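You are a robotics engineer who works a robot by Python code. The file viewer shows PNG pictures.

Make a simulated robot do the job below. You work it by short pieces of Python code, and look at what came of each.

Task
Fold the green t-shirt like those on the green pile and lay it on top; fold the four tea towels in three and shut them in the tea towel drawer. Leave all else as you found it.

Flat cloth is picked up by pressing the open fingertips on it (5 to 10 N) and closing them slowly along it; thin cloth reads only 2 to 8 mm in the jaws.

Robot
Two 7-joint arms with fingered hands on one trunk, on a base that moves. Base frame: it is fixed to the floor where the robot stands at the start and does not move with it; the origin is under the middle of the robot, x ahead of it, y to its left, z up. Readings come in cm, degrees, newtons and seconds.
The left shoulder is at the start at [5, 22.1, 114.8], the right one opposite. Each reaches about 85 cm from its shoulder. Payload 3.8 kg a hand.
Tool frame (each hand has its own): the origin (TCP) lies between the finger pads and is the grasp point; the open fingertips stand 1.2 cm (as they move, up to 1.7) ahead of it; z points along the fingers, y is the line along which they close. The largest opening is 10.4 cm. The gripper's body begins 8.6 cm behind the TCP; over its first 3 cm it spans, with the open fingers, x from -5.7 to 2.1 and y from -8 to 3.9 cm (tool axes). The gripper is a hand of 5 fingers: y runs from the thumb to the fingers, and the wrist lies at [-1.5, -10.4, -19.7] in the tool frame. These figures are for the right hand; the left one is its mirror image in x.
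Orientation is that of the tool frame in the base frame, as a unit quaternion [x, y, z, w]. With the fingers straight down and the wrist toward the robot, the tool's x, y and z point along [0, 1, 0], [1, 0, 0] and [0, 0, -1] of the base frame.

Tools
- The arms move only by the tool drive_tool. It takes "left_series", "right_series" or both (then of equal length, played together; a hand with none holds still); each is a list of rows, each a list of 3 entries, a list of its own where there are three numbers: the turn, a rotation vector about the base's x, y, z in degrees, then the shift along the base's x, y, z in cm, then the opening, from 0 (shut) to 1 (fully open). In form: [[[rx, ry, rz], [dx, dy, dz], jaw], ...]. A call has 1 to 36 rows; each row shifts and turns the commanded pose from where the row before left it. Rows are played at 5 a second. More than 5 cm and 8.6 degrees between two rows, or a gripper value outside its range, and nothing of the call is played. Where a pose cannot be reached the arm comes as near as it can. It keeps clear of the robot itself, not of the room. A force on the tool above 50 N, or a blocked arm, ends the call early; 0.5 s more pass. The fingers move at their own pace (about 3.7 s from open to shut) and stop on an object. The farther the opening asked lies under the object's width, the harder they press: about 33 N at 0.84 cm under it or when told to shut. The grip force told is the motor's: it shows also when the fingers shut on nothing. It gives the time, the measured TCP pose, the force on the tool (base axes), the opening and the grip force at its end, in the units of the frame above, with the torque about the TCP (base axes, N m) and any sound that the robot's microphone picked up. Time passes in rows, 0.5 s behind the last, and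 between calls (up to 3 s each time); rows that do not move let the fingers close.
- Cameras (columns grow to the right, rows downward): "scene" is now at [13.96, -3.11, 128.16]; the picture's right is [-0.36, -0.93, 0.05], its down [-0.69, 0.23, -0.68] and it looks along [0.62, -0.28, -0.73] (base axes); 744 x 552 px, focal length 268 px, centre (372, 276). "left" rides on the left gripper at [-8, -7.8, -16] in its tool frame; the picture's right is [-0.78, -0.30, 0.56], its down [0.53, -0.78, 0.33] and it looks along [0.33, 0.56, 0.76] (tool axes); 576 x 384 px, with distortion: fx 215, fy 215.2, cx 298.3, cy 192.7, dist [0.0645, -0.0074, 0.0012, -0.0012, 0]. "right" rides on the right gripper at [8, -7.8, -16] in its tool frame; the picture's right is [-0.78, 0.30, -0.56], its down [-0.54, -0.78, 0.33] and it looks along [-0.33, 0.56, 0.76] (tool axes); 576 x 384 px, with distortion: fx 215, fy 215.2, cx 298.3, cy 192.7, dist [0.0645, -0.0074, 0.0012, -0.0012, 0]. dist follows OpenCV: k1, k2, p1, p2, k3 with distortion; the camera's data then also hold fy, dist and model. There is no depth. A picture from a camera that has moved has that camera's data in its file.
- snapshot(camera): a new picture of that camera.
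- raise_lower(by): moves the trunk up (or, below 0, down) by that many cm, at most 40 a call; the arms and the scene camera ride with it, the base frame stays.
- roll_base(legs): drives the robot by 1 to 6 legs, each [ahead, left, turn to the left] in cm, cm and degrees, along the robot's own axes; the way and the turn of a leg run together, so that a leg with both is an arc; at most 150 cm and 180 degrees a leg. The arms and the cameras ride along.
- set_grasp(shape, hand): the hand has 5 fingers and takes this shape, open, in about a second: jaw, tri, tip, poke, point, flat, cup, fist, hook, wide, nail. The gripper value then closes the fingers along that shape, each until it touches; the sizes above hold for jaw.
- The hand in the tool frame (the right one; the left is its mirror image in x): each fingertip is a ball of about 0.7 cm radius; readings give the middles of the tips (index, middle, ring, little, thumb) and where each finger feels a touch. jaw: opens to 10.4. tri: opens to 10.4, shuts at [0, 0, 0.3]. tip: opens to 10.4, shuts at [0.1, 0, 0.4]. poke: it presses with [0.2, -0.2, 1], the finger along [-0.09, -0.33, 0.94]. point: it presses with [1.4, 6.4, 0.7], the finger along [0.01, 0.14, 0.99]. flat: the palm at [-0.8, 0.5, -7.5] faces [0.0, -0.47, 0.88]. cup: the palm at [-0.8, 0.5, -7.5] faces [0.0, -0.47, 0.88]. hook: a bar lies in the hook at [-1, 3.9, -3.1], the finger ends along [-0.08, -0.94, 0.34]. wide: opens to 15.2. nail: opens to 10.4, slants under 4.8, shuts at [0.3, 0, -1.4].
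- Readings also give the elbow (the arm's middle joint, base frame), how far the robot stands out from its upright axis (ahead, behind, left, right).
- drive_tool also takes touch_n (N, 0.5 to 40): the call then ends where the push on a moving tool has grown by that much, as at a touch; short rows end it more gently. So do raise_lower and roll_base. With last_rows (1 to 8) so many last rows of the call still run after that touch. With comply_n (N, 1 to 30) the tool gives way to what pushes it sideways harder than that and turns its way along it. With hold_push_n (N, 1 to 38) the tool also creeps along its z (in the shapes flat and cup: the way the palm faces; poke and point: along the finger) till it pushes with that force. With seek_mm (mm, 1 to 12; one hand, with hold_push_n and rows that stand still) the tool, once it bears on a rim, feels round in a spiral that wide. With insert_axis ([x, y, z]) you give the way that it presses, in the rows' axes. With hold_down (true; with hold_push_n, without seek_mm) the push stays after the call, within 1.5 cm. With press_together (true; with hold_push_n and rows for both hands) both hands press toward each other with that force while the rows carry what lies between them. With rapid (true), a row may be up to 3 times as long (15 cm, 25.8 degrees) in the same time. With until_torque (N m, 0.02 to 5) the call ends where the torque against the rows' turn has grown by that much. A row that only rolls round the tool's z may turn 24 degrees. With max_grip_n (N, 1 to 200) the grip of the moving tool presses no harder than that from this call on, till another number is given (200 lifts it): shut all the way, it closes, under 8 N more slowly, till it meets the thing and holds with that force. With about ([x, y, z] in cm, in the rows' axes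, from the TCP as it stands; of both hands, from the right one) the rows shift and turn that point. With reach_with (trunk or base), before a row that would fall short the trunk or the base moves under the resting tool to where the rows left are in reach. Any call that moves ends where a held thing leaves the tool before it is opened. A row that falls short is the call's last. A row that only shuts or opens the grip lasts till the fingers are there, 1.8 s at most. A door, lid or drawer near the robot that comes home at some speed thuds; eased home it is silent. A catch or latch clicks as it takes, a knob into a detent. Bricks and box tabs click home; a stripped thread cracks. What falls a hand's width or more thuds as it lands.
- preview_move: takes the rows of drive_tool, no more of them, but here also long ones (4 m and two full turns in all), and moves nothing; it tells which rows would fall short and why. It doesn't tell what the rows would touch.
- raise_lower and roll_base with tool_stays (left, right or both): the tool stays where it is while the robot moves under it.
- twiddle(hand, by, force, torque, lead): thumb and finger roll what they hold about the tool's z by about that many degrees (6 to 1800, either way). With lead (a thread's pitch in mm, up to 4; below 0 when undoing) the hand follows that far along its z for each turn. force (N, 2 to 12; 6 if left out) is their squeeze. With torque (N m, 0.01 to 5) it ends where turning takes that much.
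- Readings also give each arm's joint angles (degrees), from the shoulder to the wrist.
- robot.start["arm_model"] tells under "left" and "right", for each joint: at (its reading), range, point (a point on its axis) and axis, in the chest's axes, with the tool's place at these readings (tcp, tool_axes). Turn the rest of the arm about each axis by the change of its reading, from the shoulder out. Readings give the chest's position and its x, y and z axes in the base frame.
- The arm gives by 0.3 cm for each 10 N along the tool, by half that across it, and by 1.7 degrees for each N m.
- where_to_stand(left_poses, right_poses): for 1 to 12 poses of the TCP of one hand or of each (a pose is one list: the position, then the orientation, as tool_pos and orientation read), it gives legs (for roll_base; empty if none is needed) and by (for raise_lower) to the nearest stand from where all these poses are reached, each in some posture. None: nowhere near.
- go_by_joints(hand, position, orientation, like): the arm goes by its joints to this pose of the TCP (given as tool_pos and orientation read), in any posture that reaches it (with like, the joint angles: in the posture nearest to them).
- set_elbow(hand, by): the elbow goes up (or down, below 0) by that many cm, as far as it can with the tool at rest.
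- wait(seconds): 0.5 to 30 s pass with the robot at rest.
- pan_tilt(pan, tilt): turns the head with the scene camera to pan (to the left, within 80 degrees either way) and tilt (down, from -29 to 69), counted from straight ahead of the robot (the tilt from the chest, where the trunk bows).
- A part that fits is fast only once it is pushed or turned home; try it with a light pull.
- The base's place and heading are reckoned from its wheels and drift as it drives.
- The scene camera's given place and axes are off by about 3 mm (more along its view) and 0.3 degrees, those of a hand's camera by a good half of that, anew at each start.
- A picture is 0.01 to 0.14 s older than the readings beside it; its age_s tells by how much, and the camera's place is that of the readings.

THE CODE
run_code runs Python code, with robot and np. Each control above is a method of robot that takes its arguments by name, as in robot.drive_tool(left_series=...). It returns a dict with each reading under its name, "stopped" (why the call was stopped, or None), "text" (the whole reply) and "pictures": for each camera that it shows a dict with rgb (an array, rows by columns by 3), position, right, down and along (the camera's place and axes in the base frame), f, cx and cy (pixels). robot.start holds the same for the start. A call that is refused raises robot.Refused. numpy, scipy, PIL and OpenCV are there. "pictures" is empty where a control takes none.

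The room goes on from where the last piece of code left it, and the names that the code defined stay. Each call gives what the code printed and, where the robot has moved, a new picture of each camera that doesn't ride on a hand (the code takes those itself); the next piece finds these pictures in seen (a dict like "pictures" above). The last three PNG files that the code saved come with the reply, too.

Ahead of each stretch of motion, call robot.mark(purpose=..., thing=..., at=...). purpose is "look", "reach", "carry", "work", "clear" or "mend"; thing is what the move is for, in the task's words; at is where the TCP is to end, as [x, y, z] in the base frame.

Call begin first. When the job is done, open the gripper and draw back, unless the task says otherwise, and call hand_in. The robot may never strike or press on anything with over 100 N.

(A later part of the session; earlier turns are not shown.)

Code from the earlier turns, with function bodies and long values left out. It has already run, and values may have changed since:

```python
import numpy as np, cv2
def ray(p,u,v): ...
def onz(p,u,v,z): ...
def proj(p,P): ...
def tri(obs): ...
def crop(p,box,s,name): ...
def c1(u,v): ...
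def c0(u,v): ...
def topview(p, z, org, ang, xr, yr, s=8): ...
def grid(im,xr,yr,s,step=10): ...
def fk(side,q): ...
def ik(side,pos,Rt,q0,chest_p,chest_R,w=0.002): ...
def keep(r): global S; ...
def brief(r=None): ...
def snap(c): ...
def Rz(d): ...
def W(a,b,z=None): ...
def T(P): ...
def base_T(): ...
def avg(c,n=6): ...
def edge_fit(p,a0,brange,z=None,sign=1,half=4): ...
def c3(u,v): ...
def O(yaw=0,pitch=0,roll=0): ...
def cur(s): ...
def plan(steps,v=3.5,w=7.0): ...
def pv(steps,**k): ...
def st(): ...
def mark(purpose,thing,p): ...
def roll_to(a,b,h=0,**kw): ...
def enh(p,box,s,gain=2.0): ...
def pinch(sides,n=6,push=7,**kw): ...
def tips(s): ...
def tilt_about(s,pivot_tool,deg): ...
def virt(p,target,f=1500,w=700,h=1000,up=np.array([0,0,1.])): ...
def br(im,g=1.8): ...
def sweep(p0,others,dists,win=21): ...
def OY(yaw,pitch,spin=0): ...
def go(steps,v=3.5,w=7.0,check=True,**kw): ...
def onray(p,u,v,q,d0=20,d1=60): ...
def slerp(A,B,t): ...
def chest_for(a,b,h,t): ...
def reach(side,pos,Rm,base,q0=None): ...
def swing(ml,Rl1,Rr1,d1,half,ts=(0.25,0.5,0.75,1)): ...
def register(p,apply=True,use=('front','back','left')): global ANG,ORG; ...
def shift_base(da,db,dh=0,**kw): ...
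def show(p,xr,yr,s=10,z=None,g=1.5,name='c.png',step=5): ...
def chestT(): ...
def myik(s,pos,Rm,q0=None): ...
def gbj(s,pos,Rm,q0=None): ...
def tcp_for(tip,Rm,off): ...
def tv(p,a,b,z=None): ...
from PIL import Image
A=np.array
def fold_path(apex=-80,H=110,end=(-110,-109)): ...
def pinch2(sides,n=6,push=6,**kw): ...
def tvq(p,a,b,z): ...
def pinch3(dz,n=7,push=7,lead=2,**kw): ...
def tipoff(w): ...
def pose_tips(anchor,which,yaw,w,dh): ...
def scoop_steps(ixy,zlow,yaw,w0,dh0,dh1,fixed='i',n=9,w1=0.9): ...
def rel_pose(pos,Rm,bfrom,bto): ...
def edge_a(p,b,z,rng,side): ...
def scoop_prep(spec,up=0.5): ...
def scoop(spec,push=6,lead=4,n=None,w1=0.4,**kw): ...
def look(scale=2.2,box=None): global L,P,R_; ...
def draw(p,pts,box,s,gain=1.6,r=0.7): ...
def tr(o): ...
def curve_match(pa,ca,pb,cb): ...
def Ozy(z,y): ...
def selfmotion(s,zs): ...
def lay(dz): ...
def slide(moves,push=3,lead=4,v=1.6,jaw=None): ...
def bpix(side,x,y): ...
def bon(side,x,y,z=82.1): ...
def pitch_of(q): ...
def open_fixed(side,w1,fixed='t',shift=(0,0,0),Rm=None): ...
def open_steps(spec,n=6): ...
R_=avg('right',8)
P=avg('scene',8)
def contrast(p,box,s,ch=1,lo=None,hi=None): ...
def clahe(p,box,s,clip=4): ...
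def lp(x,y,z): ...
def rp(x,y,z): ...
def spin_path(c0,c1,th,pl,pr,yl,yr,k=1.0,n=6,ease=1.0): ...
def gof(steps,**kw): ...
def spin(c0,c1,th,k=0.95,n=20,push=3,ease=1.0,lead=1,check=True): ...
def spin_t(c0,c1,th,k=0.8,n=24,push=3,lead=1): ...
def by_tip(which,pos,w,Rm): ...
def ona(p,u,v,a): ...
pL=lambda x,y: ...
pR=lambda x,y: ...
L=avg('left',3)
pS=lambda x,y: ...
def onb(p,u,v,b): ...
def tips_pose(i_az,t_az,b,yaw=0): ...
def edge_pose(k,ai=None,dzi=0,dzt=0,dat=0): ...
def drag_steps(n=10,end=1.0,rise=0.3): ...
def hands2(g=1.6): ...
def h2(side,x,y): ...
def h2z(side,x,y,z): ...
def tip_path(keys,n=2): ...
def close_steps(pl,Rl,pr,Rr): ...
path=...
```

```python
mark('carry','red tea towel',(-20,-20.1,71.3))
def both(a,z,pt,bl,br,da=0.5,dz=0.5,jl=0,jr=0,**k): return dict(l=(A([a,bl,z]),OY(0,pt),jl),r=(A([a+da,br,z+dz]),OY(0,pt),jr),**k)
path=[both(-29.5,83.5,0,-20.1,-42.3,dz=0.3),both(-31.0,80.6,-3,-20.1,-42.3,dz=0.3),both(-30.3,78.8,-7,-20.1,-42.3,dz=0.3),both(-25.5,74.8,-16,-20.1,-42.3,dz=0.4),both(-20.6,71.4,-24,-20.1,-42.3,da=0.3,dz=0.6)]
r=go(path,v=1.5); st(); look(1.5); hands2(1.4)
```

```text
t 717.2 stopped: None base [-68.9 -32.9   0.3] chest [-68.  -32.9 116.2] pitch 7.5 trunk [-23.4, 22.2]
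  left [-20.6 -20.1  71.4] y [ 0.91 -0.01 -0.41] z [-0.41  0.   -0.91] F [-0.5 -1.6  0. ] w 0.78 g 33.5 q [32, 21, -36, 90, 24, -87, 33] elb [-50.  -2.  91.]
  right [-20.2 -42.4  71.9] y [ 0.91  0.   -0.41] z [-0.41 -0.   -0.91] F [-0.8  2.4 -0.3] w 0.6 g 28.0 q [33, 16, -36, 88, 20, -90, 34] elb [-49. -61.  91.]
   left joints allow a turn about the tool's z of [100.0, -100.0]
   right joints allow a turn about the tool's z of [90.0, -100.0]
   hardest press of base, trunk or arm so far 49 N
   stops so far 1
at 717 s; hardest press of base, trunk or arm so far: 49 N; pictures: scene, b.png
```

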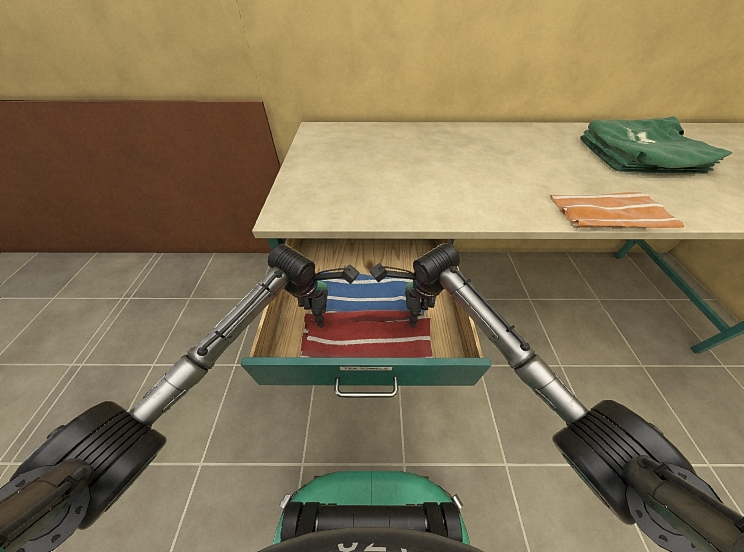

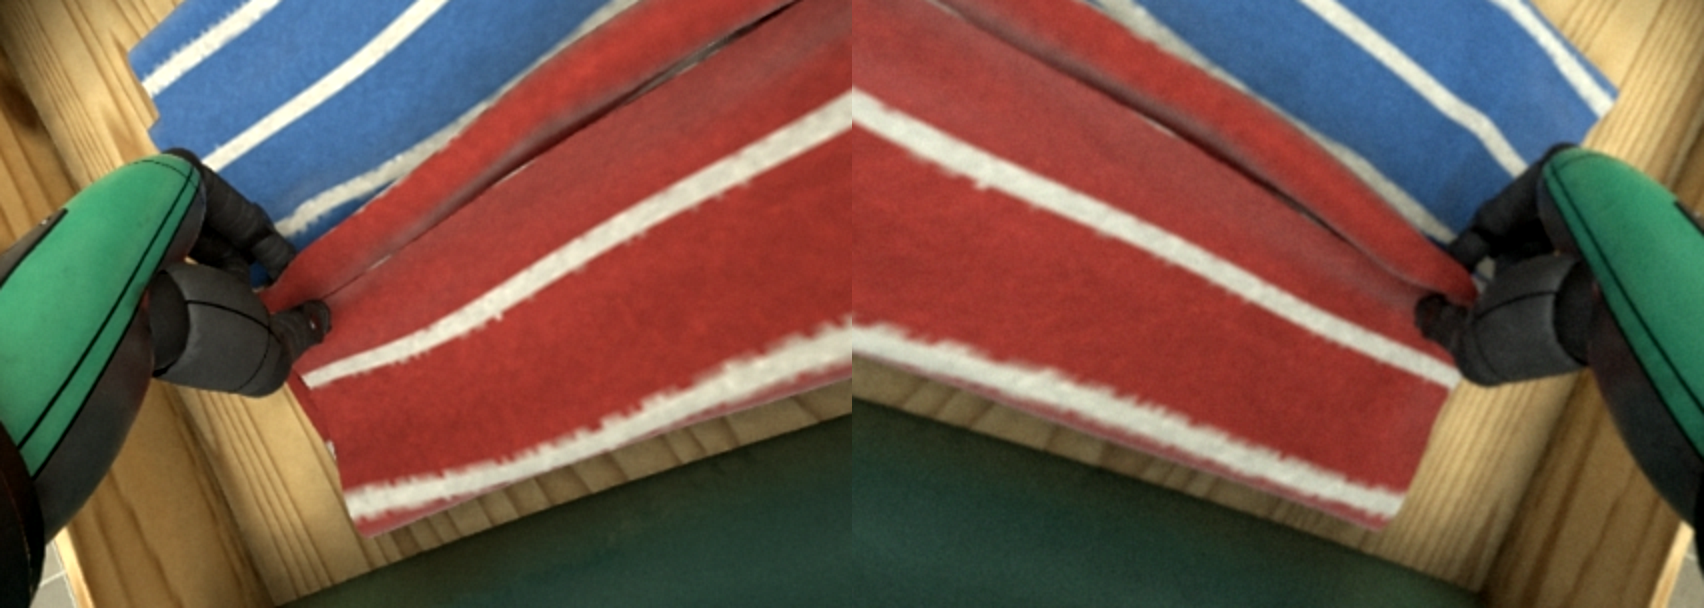

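```python
mark('clear','red tea towel',(-15,-20.1,80))
s1=open_steps({'left':(6.2,'t',(0.6,0,1.2),OY(0,-12)),'right':(6.8,'t',(0.6,0,1.3),OY(0,-12))},7)
print(s1[-1]['l'][0].round(1),s1[-1]['r'][0].round(1))
s1.append(dict(l=(s1[-1]['l'][0]+[1.5,0,7],OY(0,-2),s1[-1]['l'][2]),r=(s1[-1]['r'][0]+[1.5,0,7],OY(0,-2),s1[-1]['r'][2]),v=2.0))
r=go(s1); st(); look(1.5); hands2(1.4); show(P,(-36,20),(-60,0),14,z=68.8,g=1.1)
```

```text
[-16.6 -20.2  72.2] [-16.  -42.3  72.7]
t 719.9 stopped: None base [-68.9 -32.9   0.3] chest [-68.  -32.9 116.2] pitch 7.5 trunk [-23.4, 22.2]
  left [-15.  -20.2  79.2] y [ 1.    0.   -0.04] z [-0.04  0.   -1.  ] F [-0.1 -0.1  0. ] w 6.12 g 0.1 q [32, 24, -35, 103, 13, -80, 37] elb [-51.  -0.  92.]
  right [-14.4 -42.3  79.7] y [ 1.   -0.   -0.04] z [-0.04 -0.   -1.  ] F [-1.1  0.7 -0.5] w 6.69 g 0.1 q [33, 20, -36, 101, 10, -82, 38] elb [-49. -63.  92.]
   left joints allow a turn about the tool's z of [150.0, -90.0]
   right joints allow a turn about the tool's z of [90.0, -140.0]
   hardest press of base, trunk or arm so far 49 N
   stops so far 1
at 720 s; hardest press of base, trunk or arm so far: 49 N; pictures: scene, b.png, c.png
```

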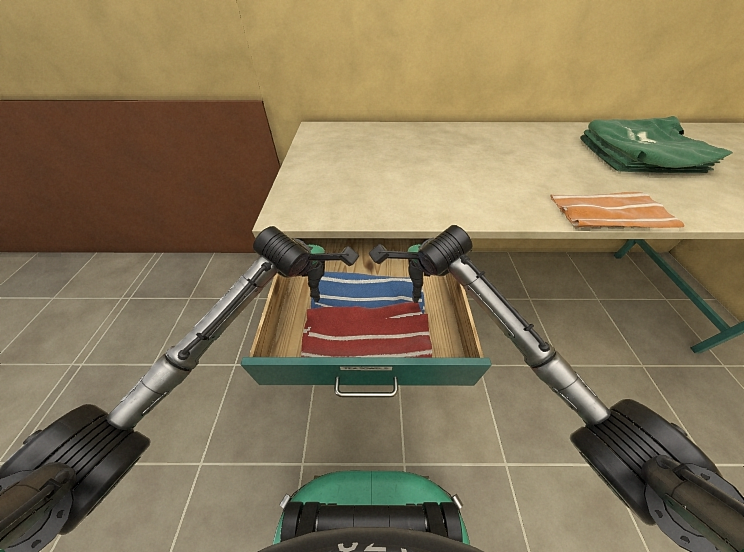

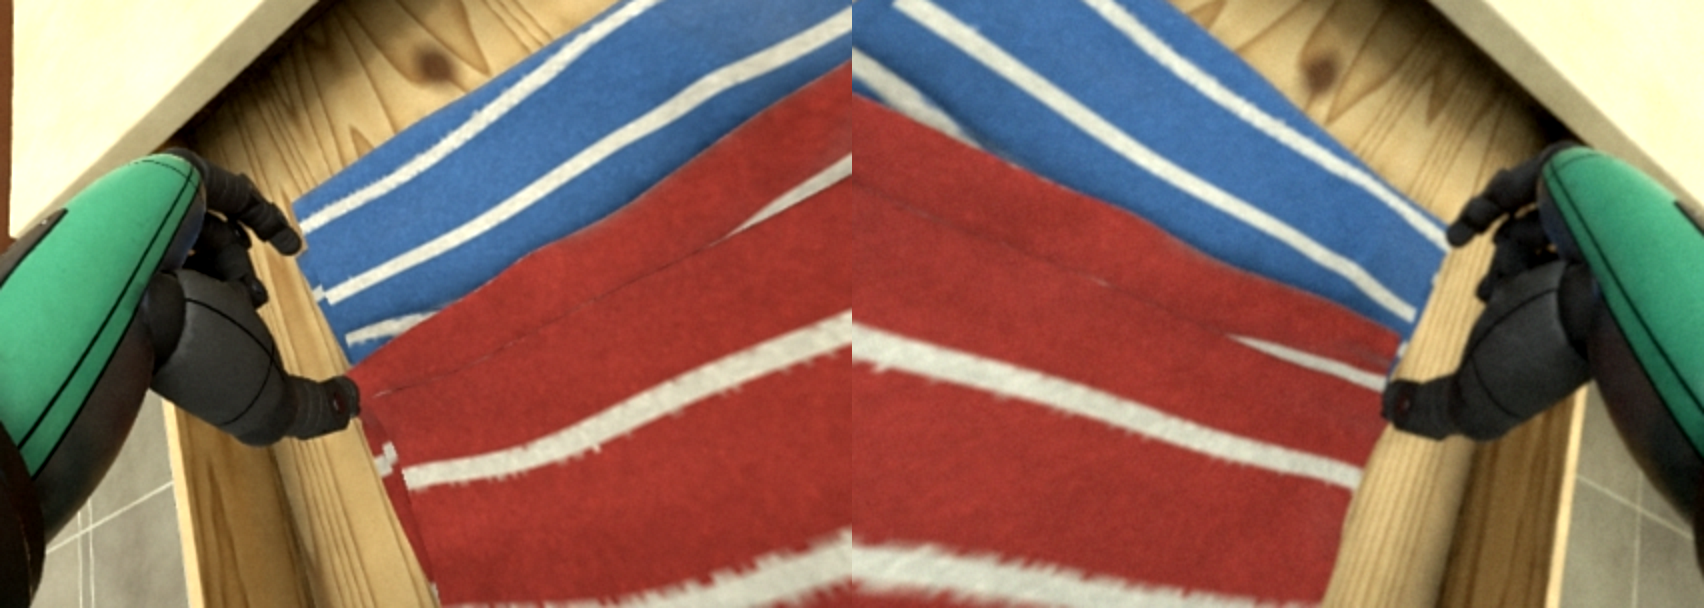

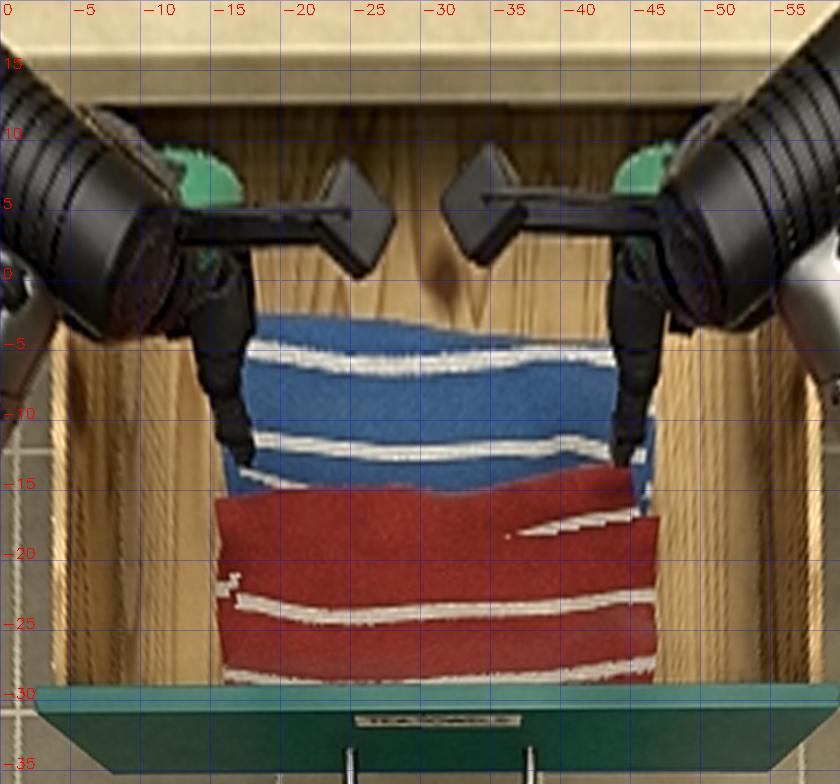

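```python
print('blue near stripe L',tr([(P,*[float(x) for x in proj(P,W(-13.5,-17.2,68.8))[:2]]),h2('l',348,340)]) if 'proj' in globals() else '')
for z in (69,70,71): print(z,h2z('l',348,340,z),h2z('l',330,298,z),h2z('l',303,228,z),'| red far-left',h2z('l',355,368,z),'| R',h2z('r',1398,347,z),h2z('r',1415,316,z))
print('blue stripe mid', [ (h2z('l',430,316,z),h2z('r',890,85,z)) for z in (69,70,71)])
Image.fromarray(np.concatenate([enh(L,(290,190,400,300),7,1.6),enh(P,(295,280,375,360),9.625,1.4)],1)).save('a.png')
```

```text
Traceback (most recent call last):
  File "code270", line 1, in <module>
    print('blue near stripe L',tr([(P,*[float(x) for x in proj(P,W(-13.5,-17.2,68.8))[:2]]),h2('l',348,340)]) if 'proj' in globals() else '')
                                        ~~~~~^^^
TypeError: only length-1 arrays can be converted to Python scalars
at 720 s; hardest press of base, trunk or arm so far: 49 N; pictures: none, as the robot has not moved
```

```python
uv=np.ravel(proj(P,W(-13.5,-17.2,68.8)))[:2]; print(uv)
print('blue near stripe L',tr([(P,*uv),h2('l',348,340)]))
for z in (69,70,71): print(z,h2z('l',348,340,z),h2z('l',330,298,z),h2z('l',303,228,z),'| red far-left',h2z('l',355,368,z),'| R',h2z('r',1398,347,z),h2z('r',1415,316,z))
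print('blue stripe mid', [ (h2z('l',430,316,z),h2z('r',890,85,z)) for z in (69,70,71)])
Image.fromarray(np.concatenate([enh(L,(290,190,400,300),7,1.6),enh(P,(295,280,375,360),9.625,1.4)],1)).save('a.png')
```

```text
[315.55302039 302.72374782]
blue near stripe L (array([-14.6, -17.6,  70.3]), 0.01)
69 [-14.2 -17.1  69. ] [-11. -17.  69.] [ -4.9 -17.1  69. ] | red far-left [-15.9 -16.8  69. ] | R [-13.9 -45.7  69. ] [-11.4 -46.   69. ]
70 [-14.5 -17.5  70. ] [-11.4 -17.4  70. ] [ -5.5 -17.5  70. ] | red far-left [-16.2 -17.2  70. ] | R [-14.2 -45.3  70. ] [-11.8 -45.6  70. ]
71 [-14.8 -17.9  71. ] [-11.8 -17.8  71. ] [ -6.2 -17.9  71. ] | red far-left [-16.4 -17.6  71. ] | R [-14.5 -44.8  71. ] [-12.2 -45.1  71. ]
blue stripe mid [(array([-15.3, -22.6,  69. ]), array([-13.9, -19.1,  69. ])), (array([-15.5, -22.8,  70. ]), array([-14.2, -19.6,  70. ])), (array([-15.8, -23. ,  71. ]), array([-14.5, -20.2,  71. ]))]
at 720 s; hardest press of base, trunk or arm so far: 49 N; pictures: a.png
```

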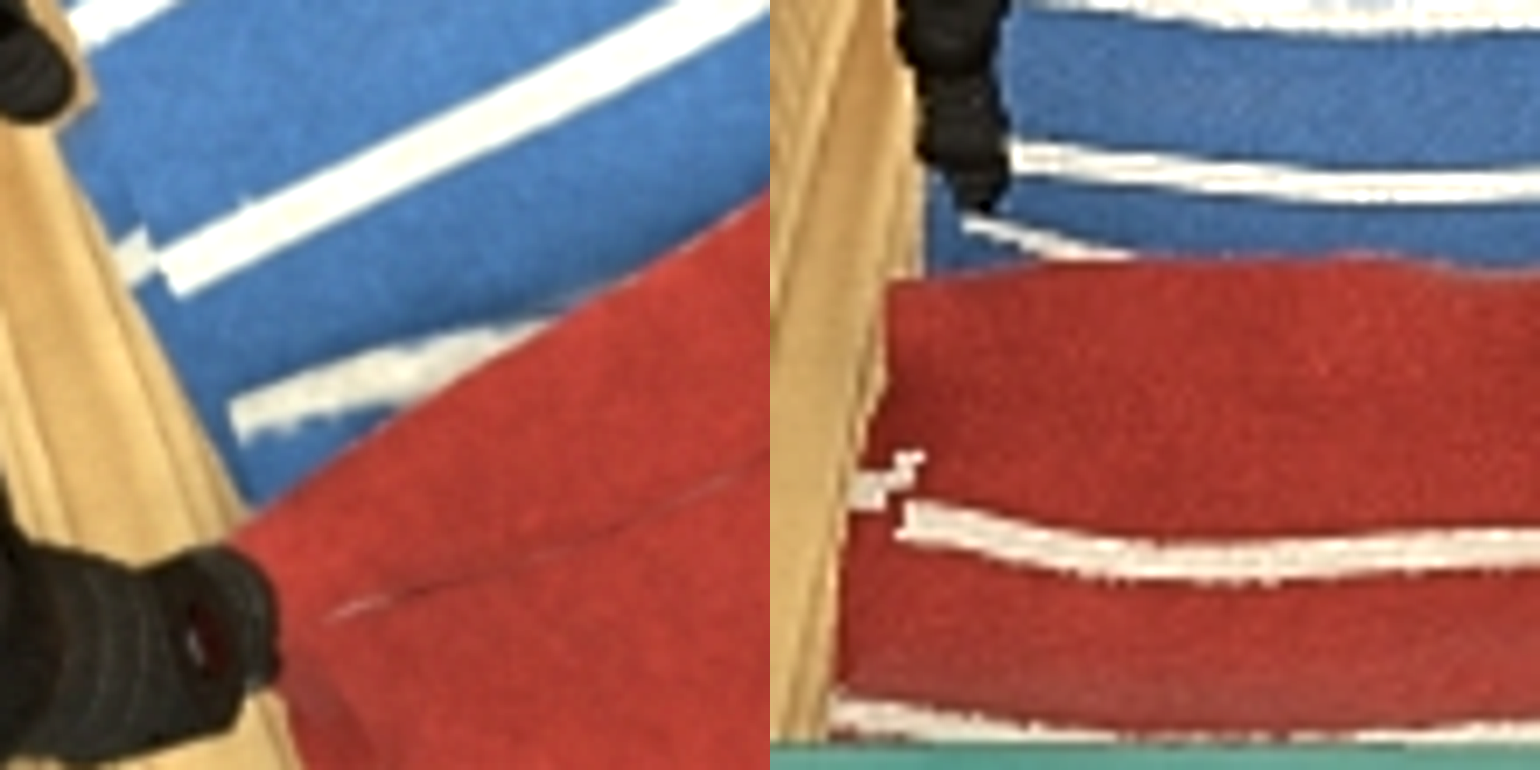

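```python
mark('reach','orange tea towel',(1,-90.3,88))
E={'l':dict(ae=1.3,zt=81.05,ai=5.5,b=-21.0),'r':dict(ae=1.9,zt=81.75,ai=6.0,b=-44.6)}
pl=edge_pose('l',dzi=6.5,dzt=6.5,dat=-0.8); pr=edge_pose('r',dzi=6.5,dzt=6.5,dat=-0.8)
print(pl[0].round(1),pl[2]*10.4,pl[1][:,2].round(2))
r=go([dict(l=(A([-9,-20.6,86.5]),OY(0,12),0.5),r=(A([-8.4,-43.5,87]),OY(0,12),0.52)),dict(l=(pl[0]+[-2,0,0],pl[1],pl[2]),r=(pr[0]+[-2,0,0],pr[1],pr[2]))],v=3.0)
r=roll_to(-68.3,-102,0); look(1.5); register(P,use=('back','left')); st(); hands2(1.4); show(P,(-4,26),(-125,-79),24,z=82.4,g=1.2)
```

```text
[  2.3 -21.   87.9] 4.855254462723287 [ 0.34  0.   -0.94]
reg [0.76 0.84] deg 0.04 {'l': (23, -0.03), 'b': (50, -0.0)}
t 726.1 stopped: None base [-6.860e+01 -1.029e+02  1.000e-01] chest [ -68.2 -102.6  116.2] pitch 7.5 trunk [-23.5, 22.2]
  left [  0.3 -91.4  87.8] y [ 0.94 -0.01  0.34] z [ 0.34 -0.01 -0.94] F [-0.1  0.1 -0.2] w 4.87 g 0.1 q [47, 17, -35, 83, 4, -59, 36] elb [-44. -74.  95.]
  right [   0.7 -115.    88.6] y [ 0.94 -0.01  0.35] z [ 0.35  0.   -0.94] F [-1.3  0.8 -0.1] w 4.69 g 0.0 q [48, 17, -34, 83, 4, -59, 36] elb [ -44. -132.   95.]
   hardest press of base, trunk or arm so far 49 N
   stops so far 1
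at 726 s; hardest press of base, trunk or arm so far: 49 N; pictures: scene, b.png, c.png
```

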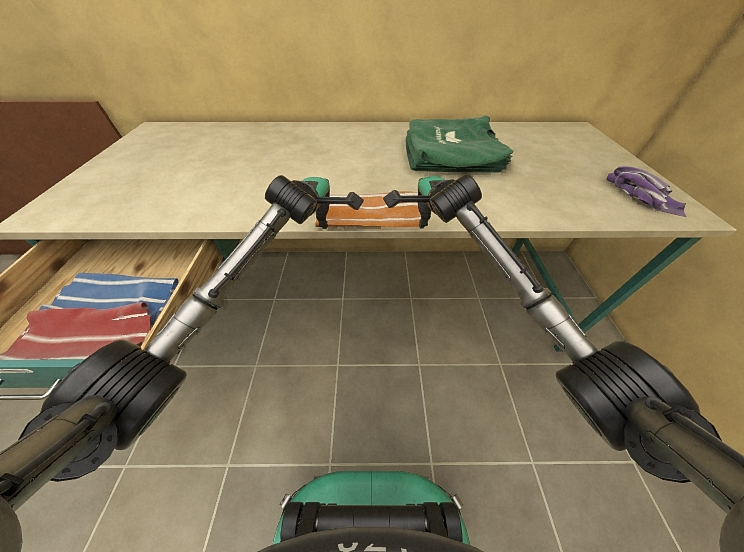

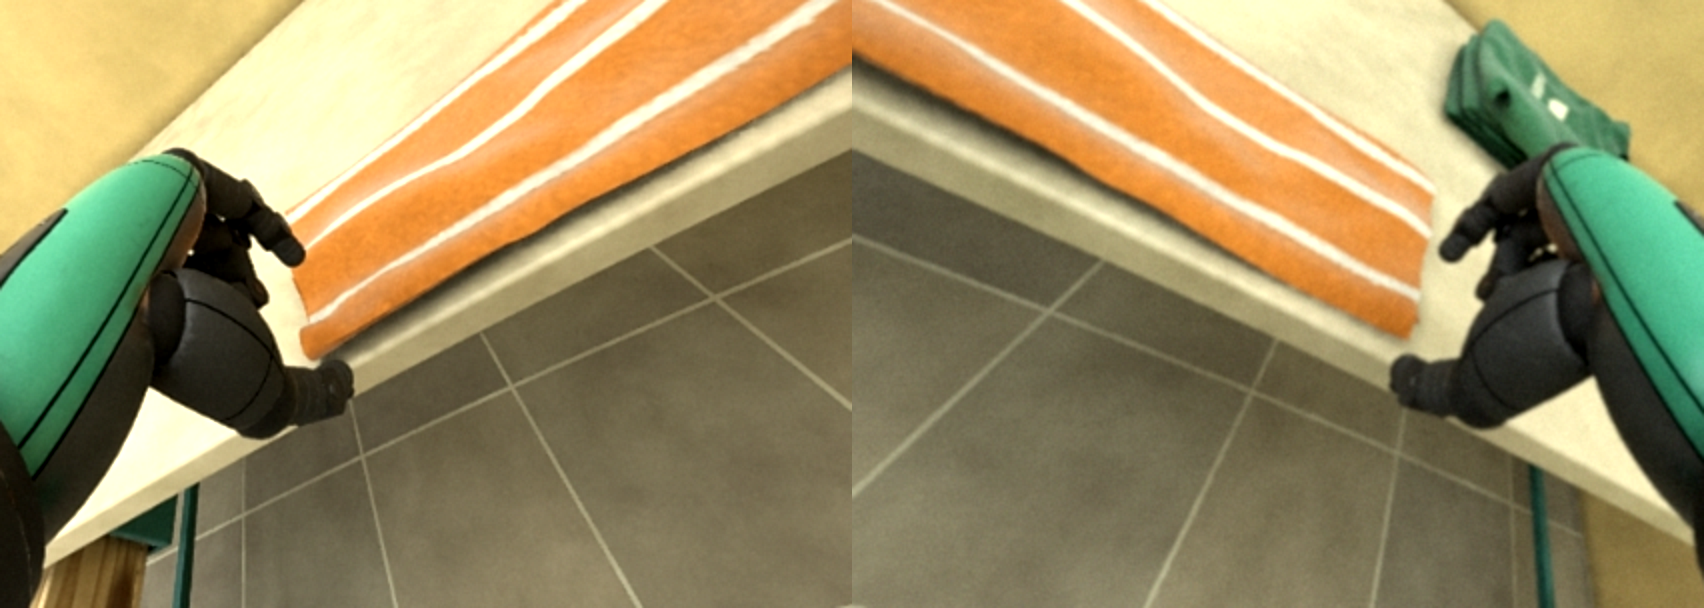

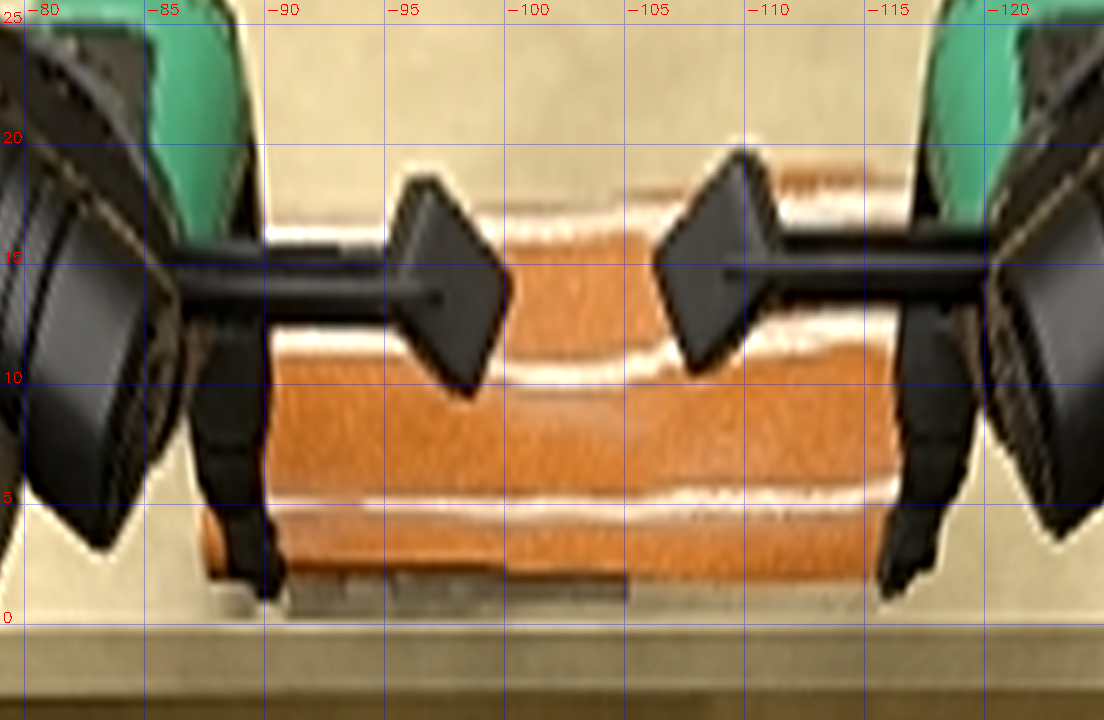

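```python
print('L table edge top',[h2z('l',*p,81.5) for p in ((50,550),(400,345),(600,218),(840,85))])
print('L table edge bot',[h2z('l',*p,79.0) for p in ((50,572),(400,370),(600,268),(840,152))])
print('R table edge top',[h2z('r',*p,81.5) for p in ((860,95),(1100,212),(1350,345),(1690,520))])
print('R table edge bot',[h2z('r',*p,79.0) for p in ((860,150),(1100,257),(1350,375),(1690,540))])
print('L F1 corner',[h2z('l',312,360,z) for z in (82.3,83)],'stripe',h2z('l',310,320,83),h2z('l',305,253,82.7))
print('R F1 corner',[h2z('r',1411,340,z) for z in (82.3,83)],'stripe',h2z('r',1418,298,83),h2z('r',1428,235,82.7),h2z('r',1434,190,82.7))
Image.fromarray(np.concatenate([enh(L,(270,170,400,290),6,1.4),enh(R_,(190,150,320,270),6,1.4)],1)).save('a.png')
```

```text
L table edge top [array([ -0. , -63.9,  81.5]), array([  0.8, -92.7,  81.5]), array([   1.9, -103.5,   81.5]), array([   2.2, -112.2,   81.5])]
L table edge bot [array([  0.1, -60.1,  79. ]), array([  1.1, -91.3,  79. ]), array([   1.3, -102.4,   79. ]), array([   1.4, -111.4,   79. ])]
R table edge top [array([  2.4, -93.5,  81.5]), array([   2.3, -101.3,   81.5]), array([   1.8, -114.1,   81.5]), array([   2.2, -144.5,   81.5])]
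R table edge bot [array([  2. , -93.8,  79. ]), array([   2. , -102.1,   79. ]), array([   1.9, -115.6,   79. ]), array([   2.4, -148.3,   79. ])]
L F1 corner [array([  2. , -87.7,  82.3]), array([  1.5, -88.1,  83. ])] stripe [  4.1 -88.4  83. ] [ 10.1 -88.7  82.7]
R F1 corner [array([   3.4, -117.4,   82.3]), array([   2.8, -117. ,   83. ])] stripe [   6.  -116.9   83. ] [  12.5 -117.    82.7] [  18.4 -116.8   82.7]
at 726 s; hardest press of base, trunk or arm so far: 49 N; pictures: a.png
```

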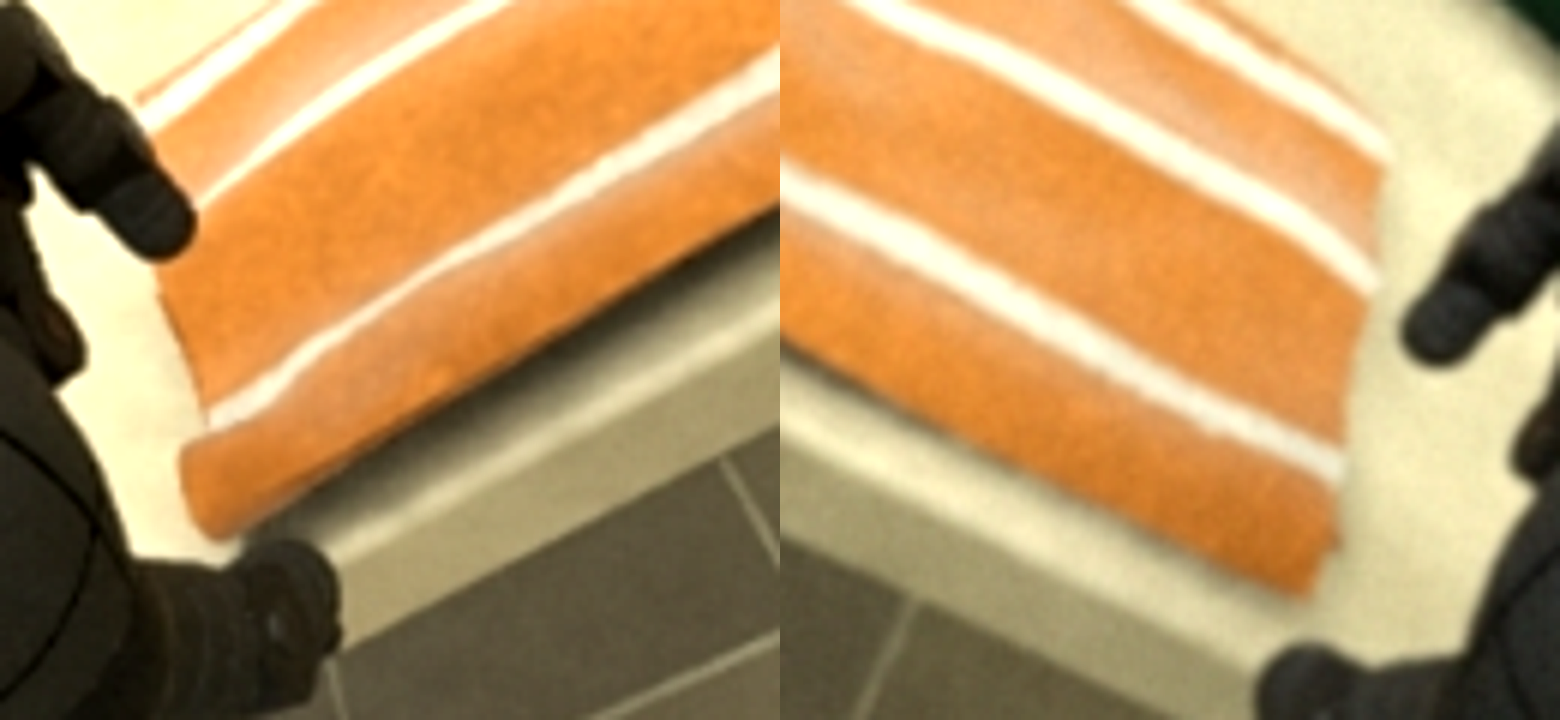

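```python
print(T(onz(R_,282.7,240.8,81.9)).round(1),T(onz(L,325,248,81.9)).round(1))
E={'l':dict(ae=1.05,zt=81.05,ai=5.6,b=-91.0),'r':dict(ae=1.85,zt=81.75,ai=7.5,b=-114.1)}
mark('reach','orange tea towel',(2.6,-91,81.6))
r=go([dict(l=edge_pose('l',dzi=2.5,dzt=2.2,dat=-0.4),r=edge_pose('r',dzi=2.5,dzt=2.2,dat=-0.4),v=2.0),dict(l=edge_pose('l',dzi=0.7,dzt=0.5),r=edge_pose('r',dzi=0.7,dzt=0.5),n=2),dict(l=edge_pose('l'),r=edge_pose('r'),n=2)],touch_n=8); st(); print(tips('left')[[0,4]].round(1),tips('right')[[0,4]].round(1)); look(1.5)
```

```text
[   5.3 -117.8   81.9] [  2.5 -90.2  81.9]
t 729.8 stopped: None base [-6.860e+01 -1.029e+02  1.000e-01] chest [ -68.3 -102.7  116.2] pitch 7.4 trunk [-23.5, 22.2]
  left [  2.6 -91.1  81.6] y [0.93 0.   0.37] z [ 0.37 -0.   -0.93] F [-0.3  0.3  1.6] w 4.47 g 0.1 q [47, 13, -36, 69, -2, -46, 40] elb [-44. -76.  95.]
  right [   4.  -114.1   82.3] y [ 0.95 -0.    0.32] z [ 0.32  0.01 -0.95] F [-2.3  0.3  3.8] w 5.52 g 0.0 q [52, 10, -36, 63, 3, -48, 35] elb [ -42. -129.   96.]
   right_touch [None, None, None, None, [0.05, -2.8, 0.47]]
   left joints allow a turn about the tool's z of [80.0, -70.0]
   right joints allow a turn about the tool's z of [60.0, -70.0]
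   hardest press of base, trunk or arm so far 49 N
   stops so far 1
[[  5.5 -91.1  82.3]
 [ -0.  -91.1  80.2]] [[   7.5 -114.1   83.1]
 [   0.7 -114.    80.9]]
at 730 s; hardest press of base, trunk or arm so far: 49 N; pictures: scene, b.png
```

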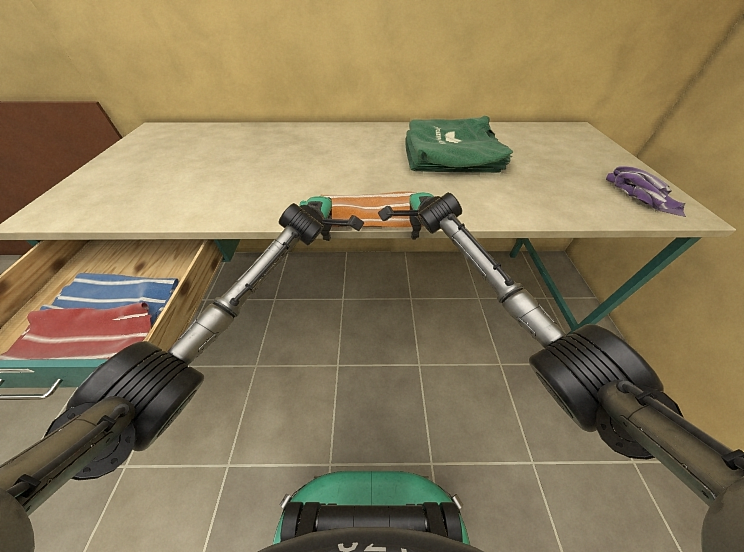

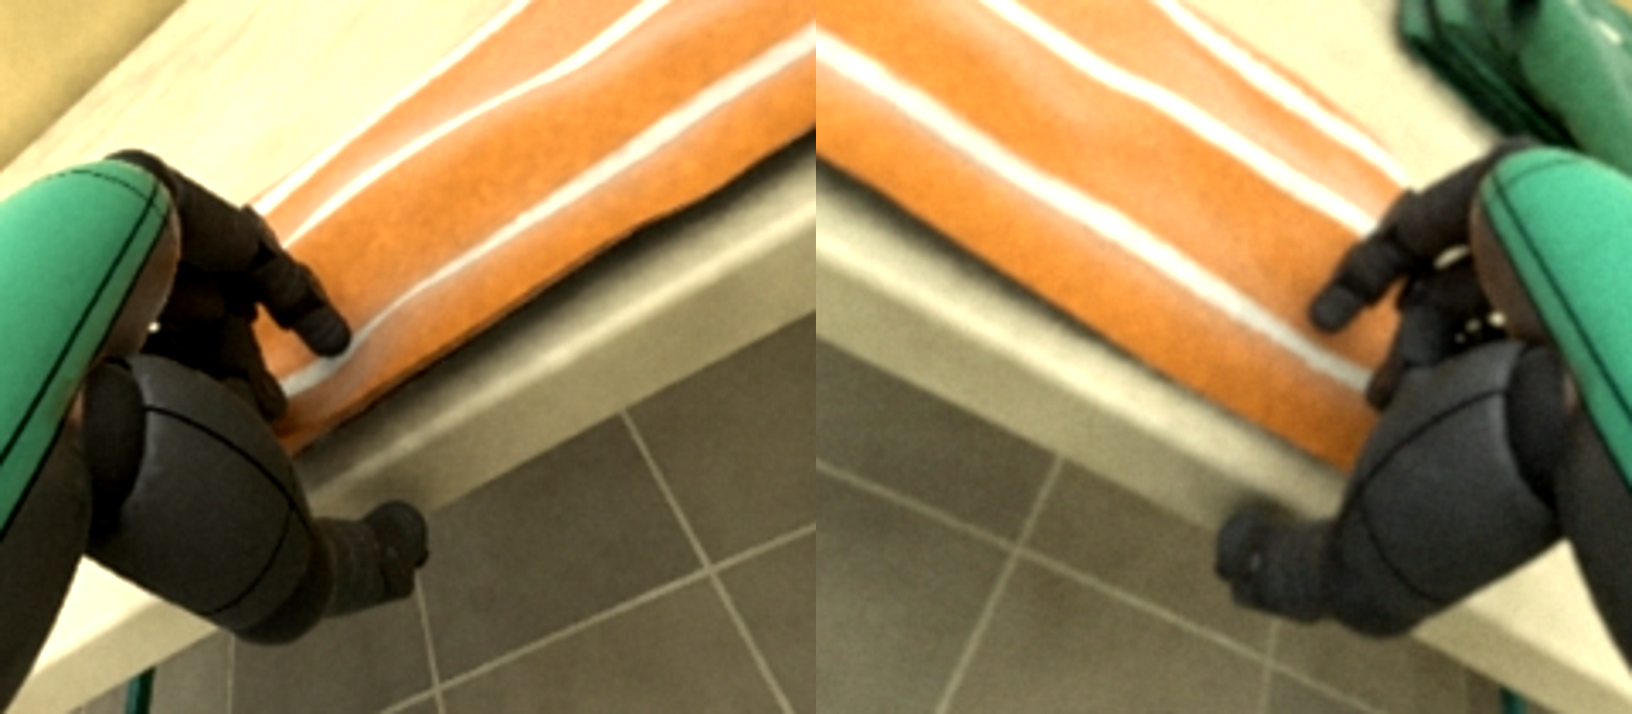

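```python
E={'l':dict(ae=0.7,zt=80.95,ai=5.5,b=-91.0),'r':dict(ae=1.2,zt=81.75,ai=7.5,b=-114.1)}
mark('reach','orange tea towel',(0.2,-91,82))
d=drag_steps(n=11); print(d[-1]['l'][0].round(1),d[-1]['l'][2]*10.4,d[-1]['r'][0].round(1))
r=go(d); st(); print(tips('left')[[0,4]].round(1),tips('right')[[0,4]].round(1)); look(1.5)
```

```text
[  0.5 -91.   81.3] 1.1218512172212614 [   1.  -114.1   82.1]
STOPPED stopped in row 9 (left hand): the held thing left the tool; the commanded pose is now the measured one
t 732.8 stopped: stopped in row 9 (left hand): the held thing left the tool; the commanded pose is now the measured one base [-6.860e+01 -1.029e+02  1.000e-01] chest [ -68.3 -102.7  116.2] pitch 7.4 trunk [-23.5, 22.1]
  left [  0.8 -91.1  82. ] y [ 0.81 -0.01  0.58] z [ 0.58 -0.01 -0.81] F [-2.6  0.6  4. ] w 1.62 g 11.9 q [35, 15, -34, 79, -24, -36, 54] elb [-49. -75.  92.]
  right [   1.5 -114.    82.6] y [0.84 0.   0.55] z [ 0.55  0.   -0.84] F [-3.2  0.8  4.8] w 1.96 g 5.2 q [38, 13, -34, 77, -19, -38, 49] elb [ -47. -130.   92.]
   left_touch [None, None, None, None, [0.03, -0.09, 0.66]]
   right_touch [None, None, None, None, [0.09, -0.24, 0.45]]
   left joints allow a turn about the tool's z of [50.0, -120.0]
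   right joints allow a turn about the tool's z of [100.0, -40.0]
   hardest press of base, trunk or arm so far 49 N
   stops so far 1
   stopped in row 9 (left hand) the held thing left the tool; the commanded pose is now the measured one
[[  2.  -91.2  82.6]
 [  0.7 -91.5  82. ]] [[   2.6 -114.    83. ]
 [   0.8 -113.9   82.1]]
at 733 s; hardest press of base, trunk or arm so far: 49 N; pictures: scene, b.png
```

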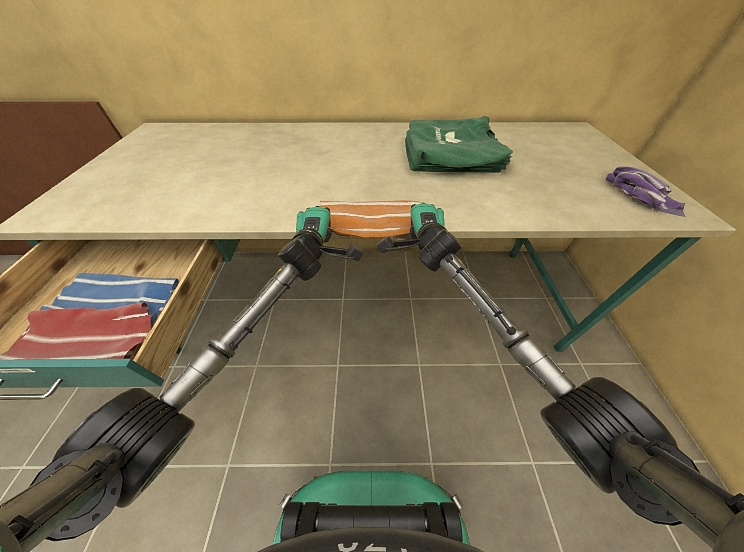

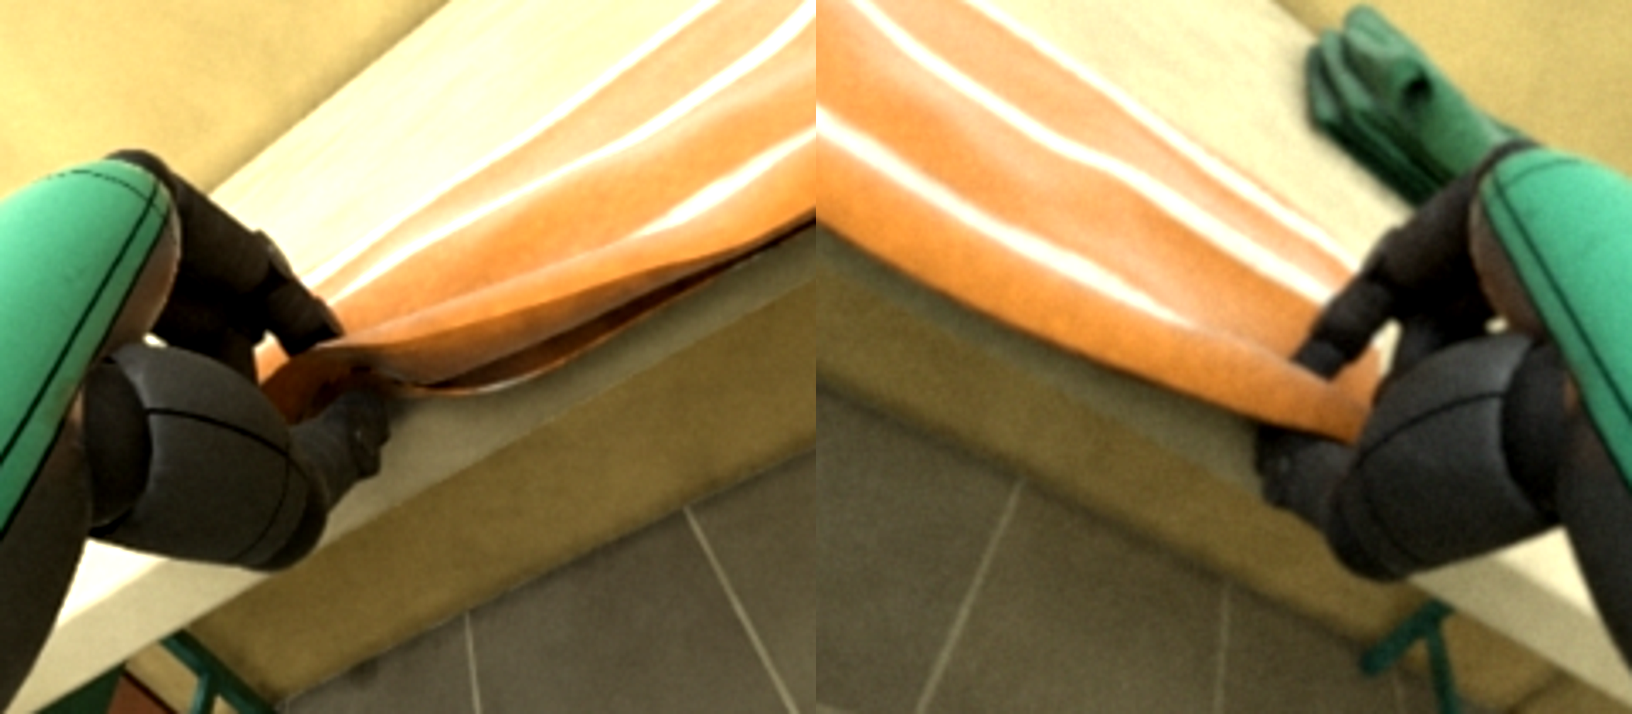

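```python
pl,Rl=cur('left');pr,Rr=cur('right')
steps=[]
for k,w in enumerate([1.25,0.8,0.35,0.0]):
    t=min((k+1)/3,1)
    steps.append(dict(l=(pl+A([-0.6,0,0.15])*t,Rl,max(w-0.2,0)/10.4),r=(pr+A([-0.8,0,0.15])*t,Rr,w/10.4),n=1))
steps.append(dict(l=steps[-1]['l'],r=steps[-1]['r'],n=3))
r=go(steps); st()
if not r['stopped'] and min(S['left_width'],S['right_width'])>0.25:
    mark('carry','orange tea towel',(1.2,-91,86.7))
    r=go([dict(l=(A([1.2,-91.0,86.7]),OY(0,35),0),r=(A([1.8,-114.1,87.4]),OY(0,35),0))],v=1.5); st()
look(1.5)
```

```text
t 735.8 stopped: None base [-6.860e+01 -1.029e+02  1.000e-01] chest [ -68.3 -102.7  116.2] pitch 7.4 trunk [-23.5, 22.1]
  left [  0.3 -91.   82. ] y [ 0.81 -0.01  0.58] z [ 0.58 -0.01 -0.81] F [ 1.1 -0.7  3.4] w 0.9 g 18.0 q [34, 15, -34, 80, -24, -36, 54] elb [-49. -75.  91.]
  right [   0.8 -114.    82.8] y [0.84 0.   0.55] z [ 0.55  0.   -0.84] F [0.6 1.8 5.9] w 0.77 g 19.2 q [37, 14, -34, 79, -19, -40, 49] elb [ -48. -130.   92.]
   left_mean force [1.01, -0.31, 2.84]
   right_mean force [1.02, 0.69, 6.14]
   left joints allow a turn about the tool's z of [50.0, -130.0]
   right joints allow a turn about the tool's z of [110.0, -50.0]
   hardest press of base, trunk or arm so far 49 N
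   stops so far 1
t 737.2 stopped: None base [-6.860e+01 -1.029e+02  1.000e-01] chest [ -68.2 -102.7  116.2] pitch 7.5 trunk [-23.5, 22.1]
  left [  1.2 -91.   86.5] y [0.82 0.   0.57] z [ 0.57  0.   -0.82] F [ 0.2 -0.5 -0.5] w 0.7 g 29.8 q [38, 16, -34, 84, -16, -43, 48] elb [-47. -74.  93.]
  right [   1.9 -114.3   87. ] y [0.83 0.   0.56] z [ 0.56 -0.   -0.83] F [-1.7  1.  -0.4] w 0.41 g 28.3 q [40, 15, -33, 82, -15, -43, 46] elb [ -47. -131.   93.]
   left joints allow a turn about the tool's z of [50.0, -120.0]
   right joints allow a turn about the tool's z of [110.0, -50.0]
   hardest press of base, trunk or arm so far 49 N
   stops so far 1
at 737 s; hardest press of base, trunk or arm so far: 49 N; pictures: scene, b.png
```

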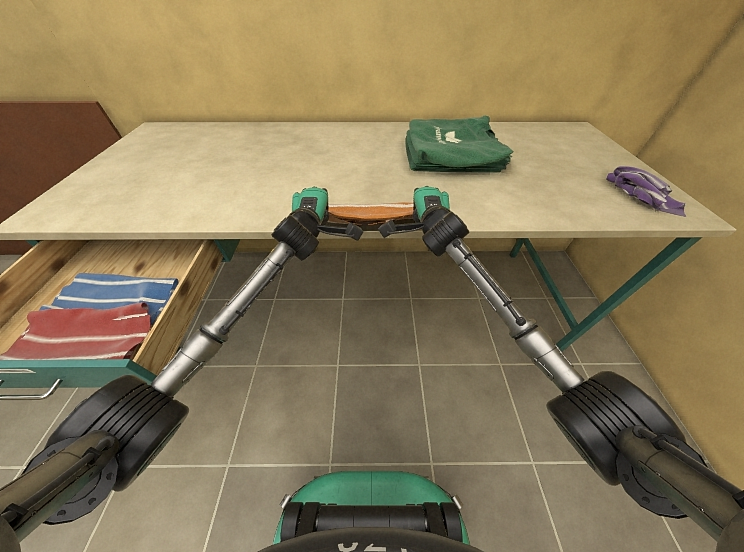

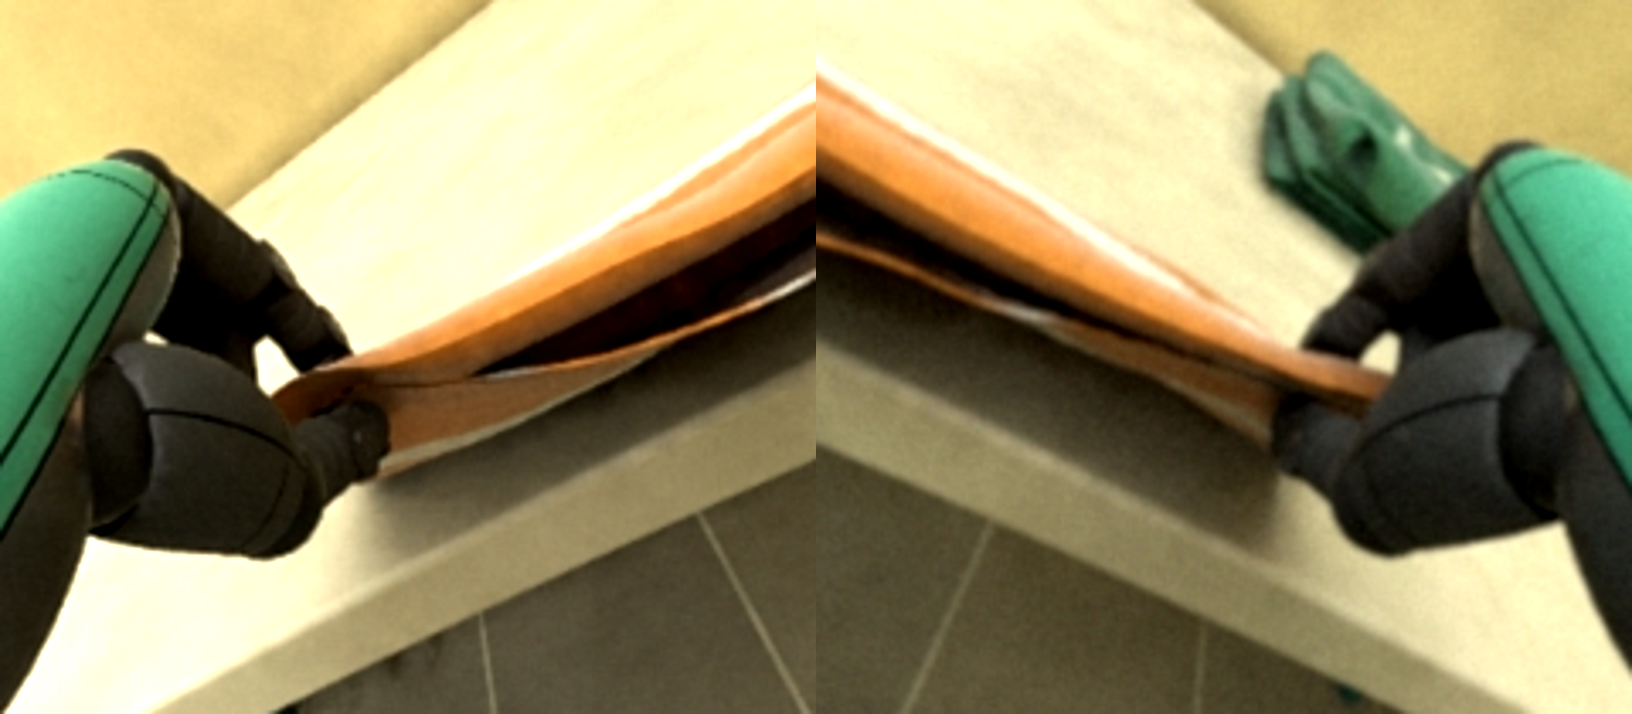

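```python
mark('carry','orange tea towel',(-4,-19.6,97))
r=go([dict(l=(A([0.8,-90.8,93.0]),OY(0,33),0),r=(A([1.4,-114.4,93.6]),OY(0,33),0)),
      dict(l=(A([-4,-91,97]),OY(0,31),0),r=(A([-3.4,-114.7,97.6]),OY(0,31),0))],v=2.0); st()
if not r['stopped']:
    r=roll_to(-68.5,-31.6,0); look(1.5); register(P,use=('back','left')); st(); hands2(1.4); Image.fromarray(enh(P,(270,130,480,260),6,1.2)).save('a.png')
```

```text
t 739.3 stopped: None base [-6.860e+01 -1.029e+02  1.000e-01] chest [ -68.2 -102.7  116.2] pitch 7.5 trunk [-23.5, 22.1]
  left [ -4.  -90.9  97. ] y [ 0.86 -0.    0.52] z [ 0.52  0.   -0.86] F [ 0.5 -1.8 -0.2] w 0.71 g 32.7 q [42, 22, -32, 105, -2, -65, 39] elb [-47. -71.  94.]
  right [  -3.4 -114.7   97.6] y [ 0.86 -0.    0.51] z [ 0.51 -0.   -0.86] F [-0.9  2.6 -0.9] w 0.39 g 28.6 q [42, 20, -31, 104, -2, -65, 37] elb [ -46. -134.   94.]
   left joints allow a turn about the tool's z of [210.0, -170.0]
   right joints allow a turn about the tool's z of [170.0, -210.0]
   hardest press of base, trunk or arm so far 49 N
   stops so far 1
reg [-0.38 -0.44] deg 0.31 {'l': (9, 0.02), 'b': (49, -0.01)}
t 743.4 stopped: None base [-67.7 -30.4  -1. ] chest [-67.1 -30.3 116.2] pitch 7.5 trunk [-23.5, 22.2]
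  left [ -2.8 -19.1  96.9] y [ 0.86 -0.01  0.51] z [ 0.51 -0.   -0.86] F [ 0.2 -1.  -0.3] w 0.71 g 32.8 q [42, 22, -32, 105, -2, -66, 39] elb [-45.   1.  94.]
  right [ -2.4 -42.7  97.6] y [ 0.86 -0.01  0.52] z [ 0.52 -0.   -0.86] F [-1.1  1.7 -0.4] w 0.39 g 28.3 q [42, 20, -31, 103, -2, -65, 37] elb [-45. -61.  94.]
   hardest press of base, trunk or arm so far 49 N
   stops so far 1
at 744 s; hardest press of base, trunk or arm so far: 49 N; pictures: scene, b.png, a.png
```

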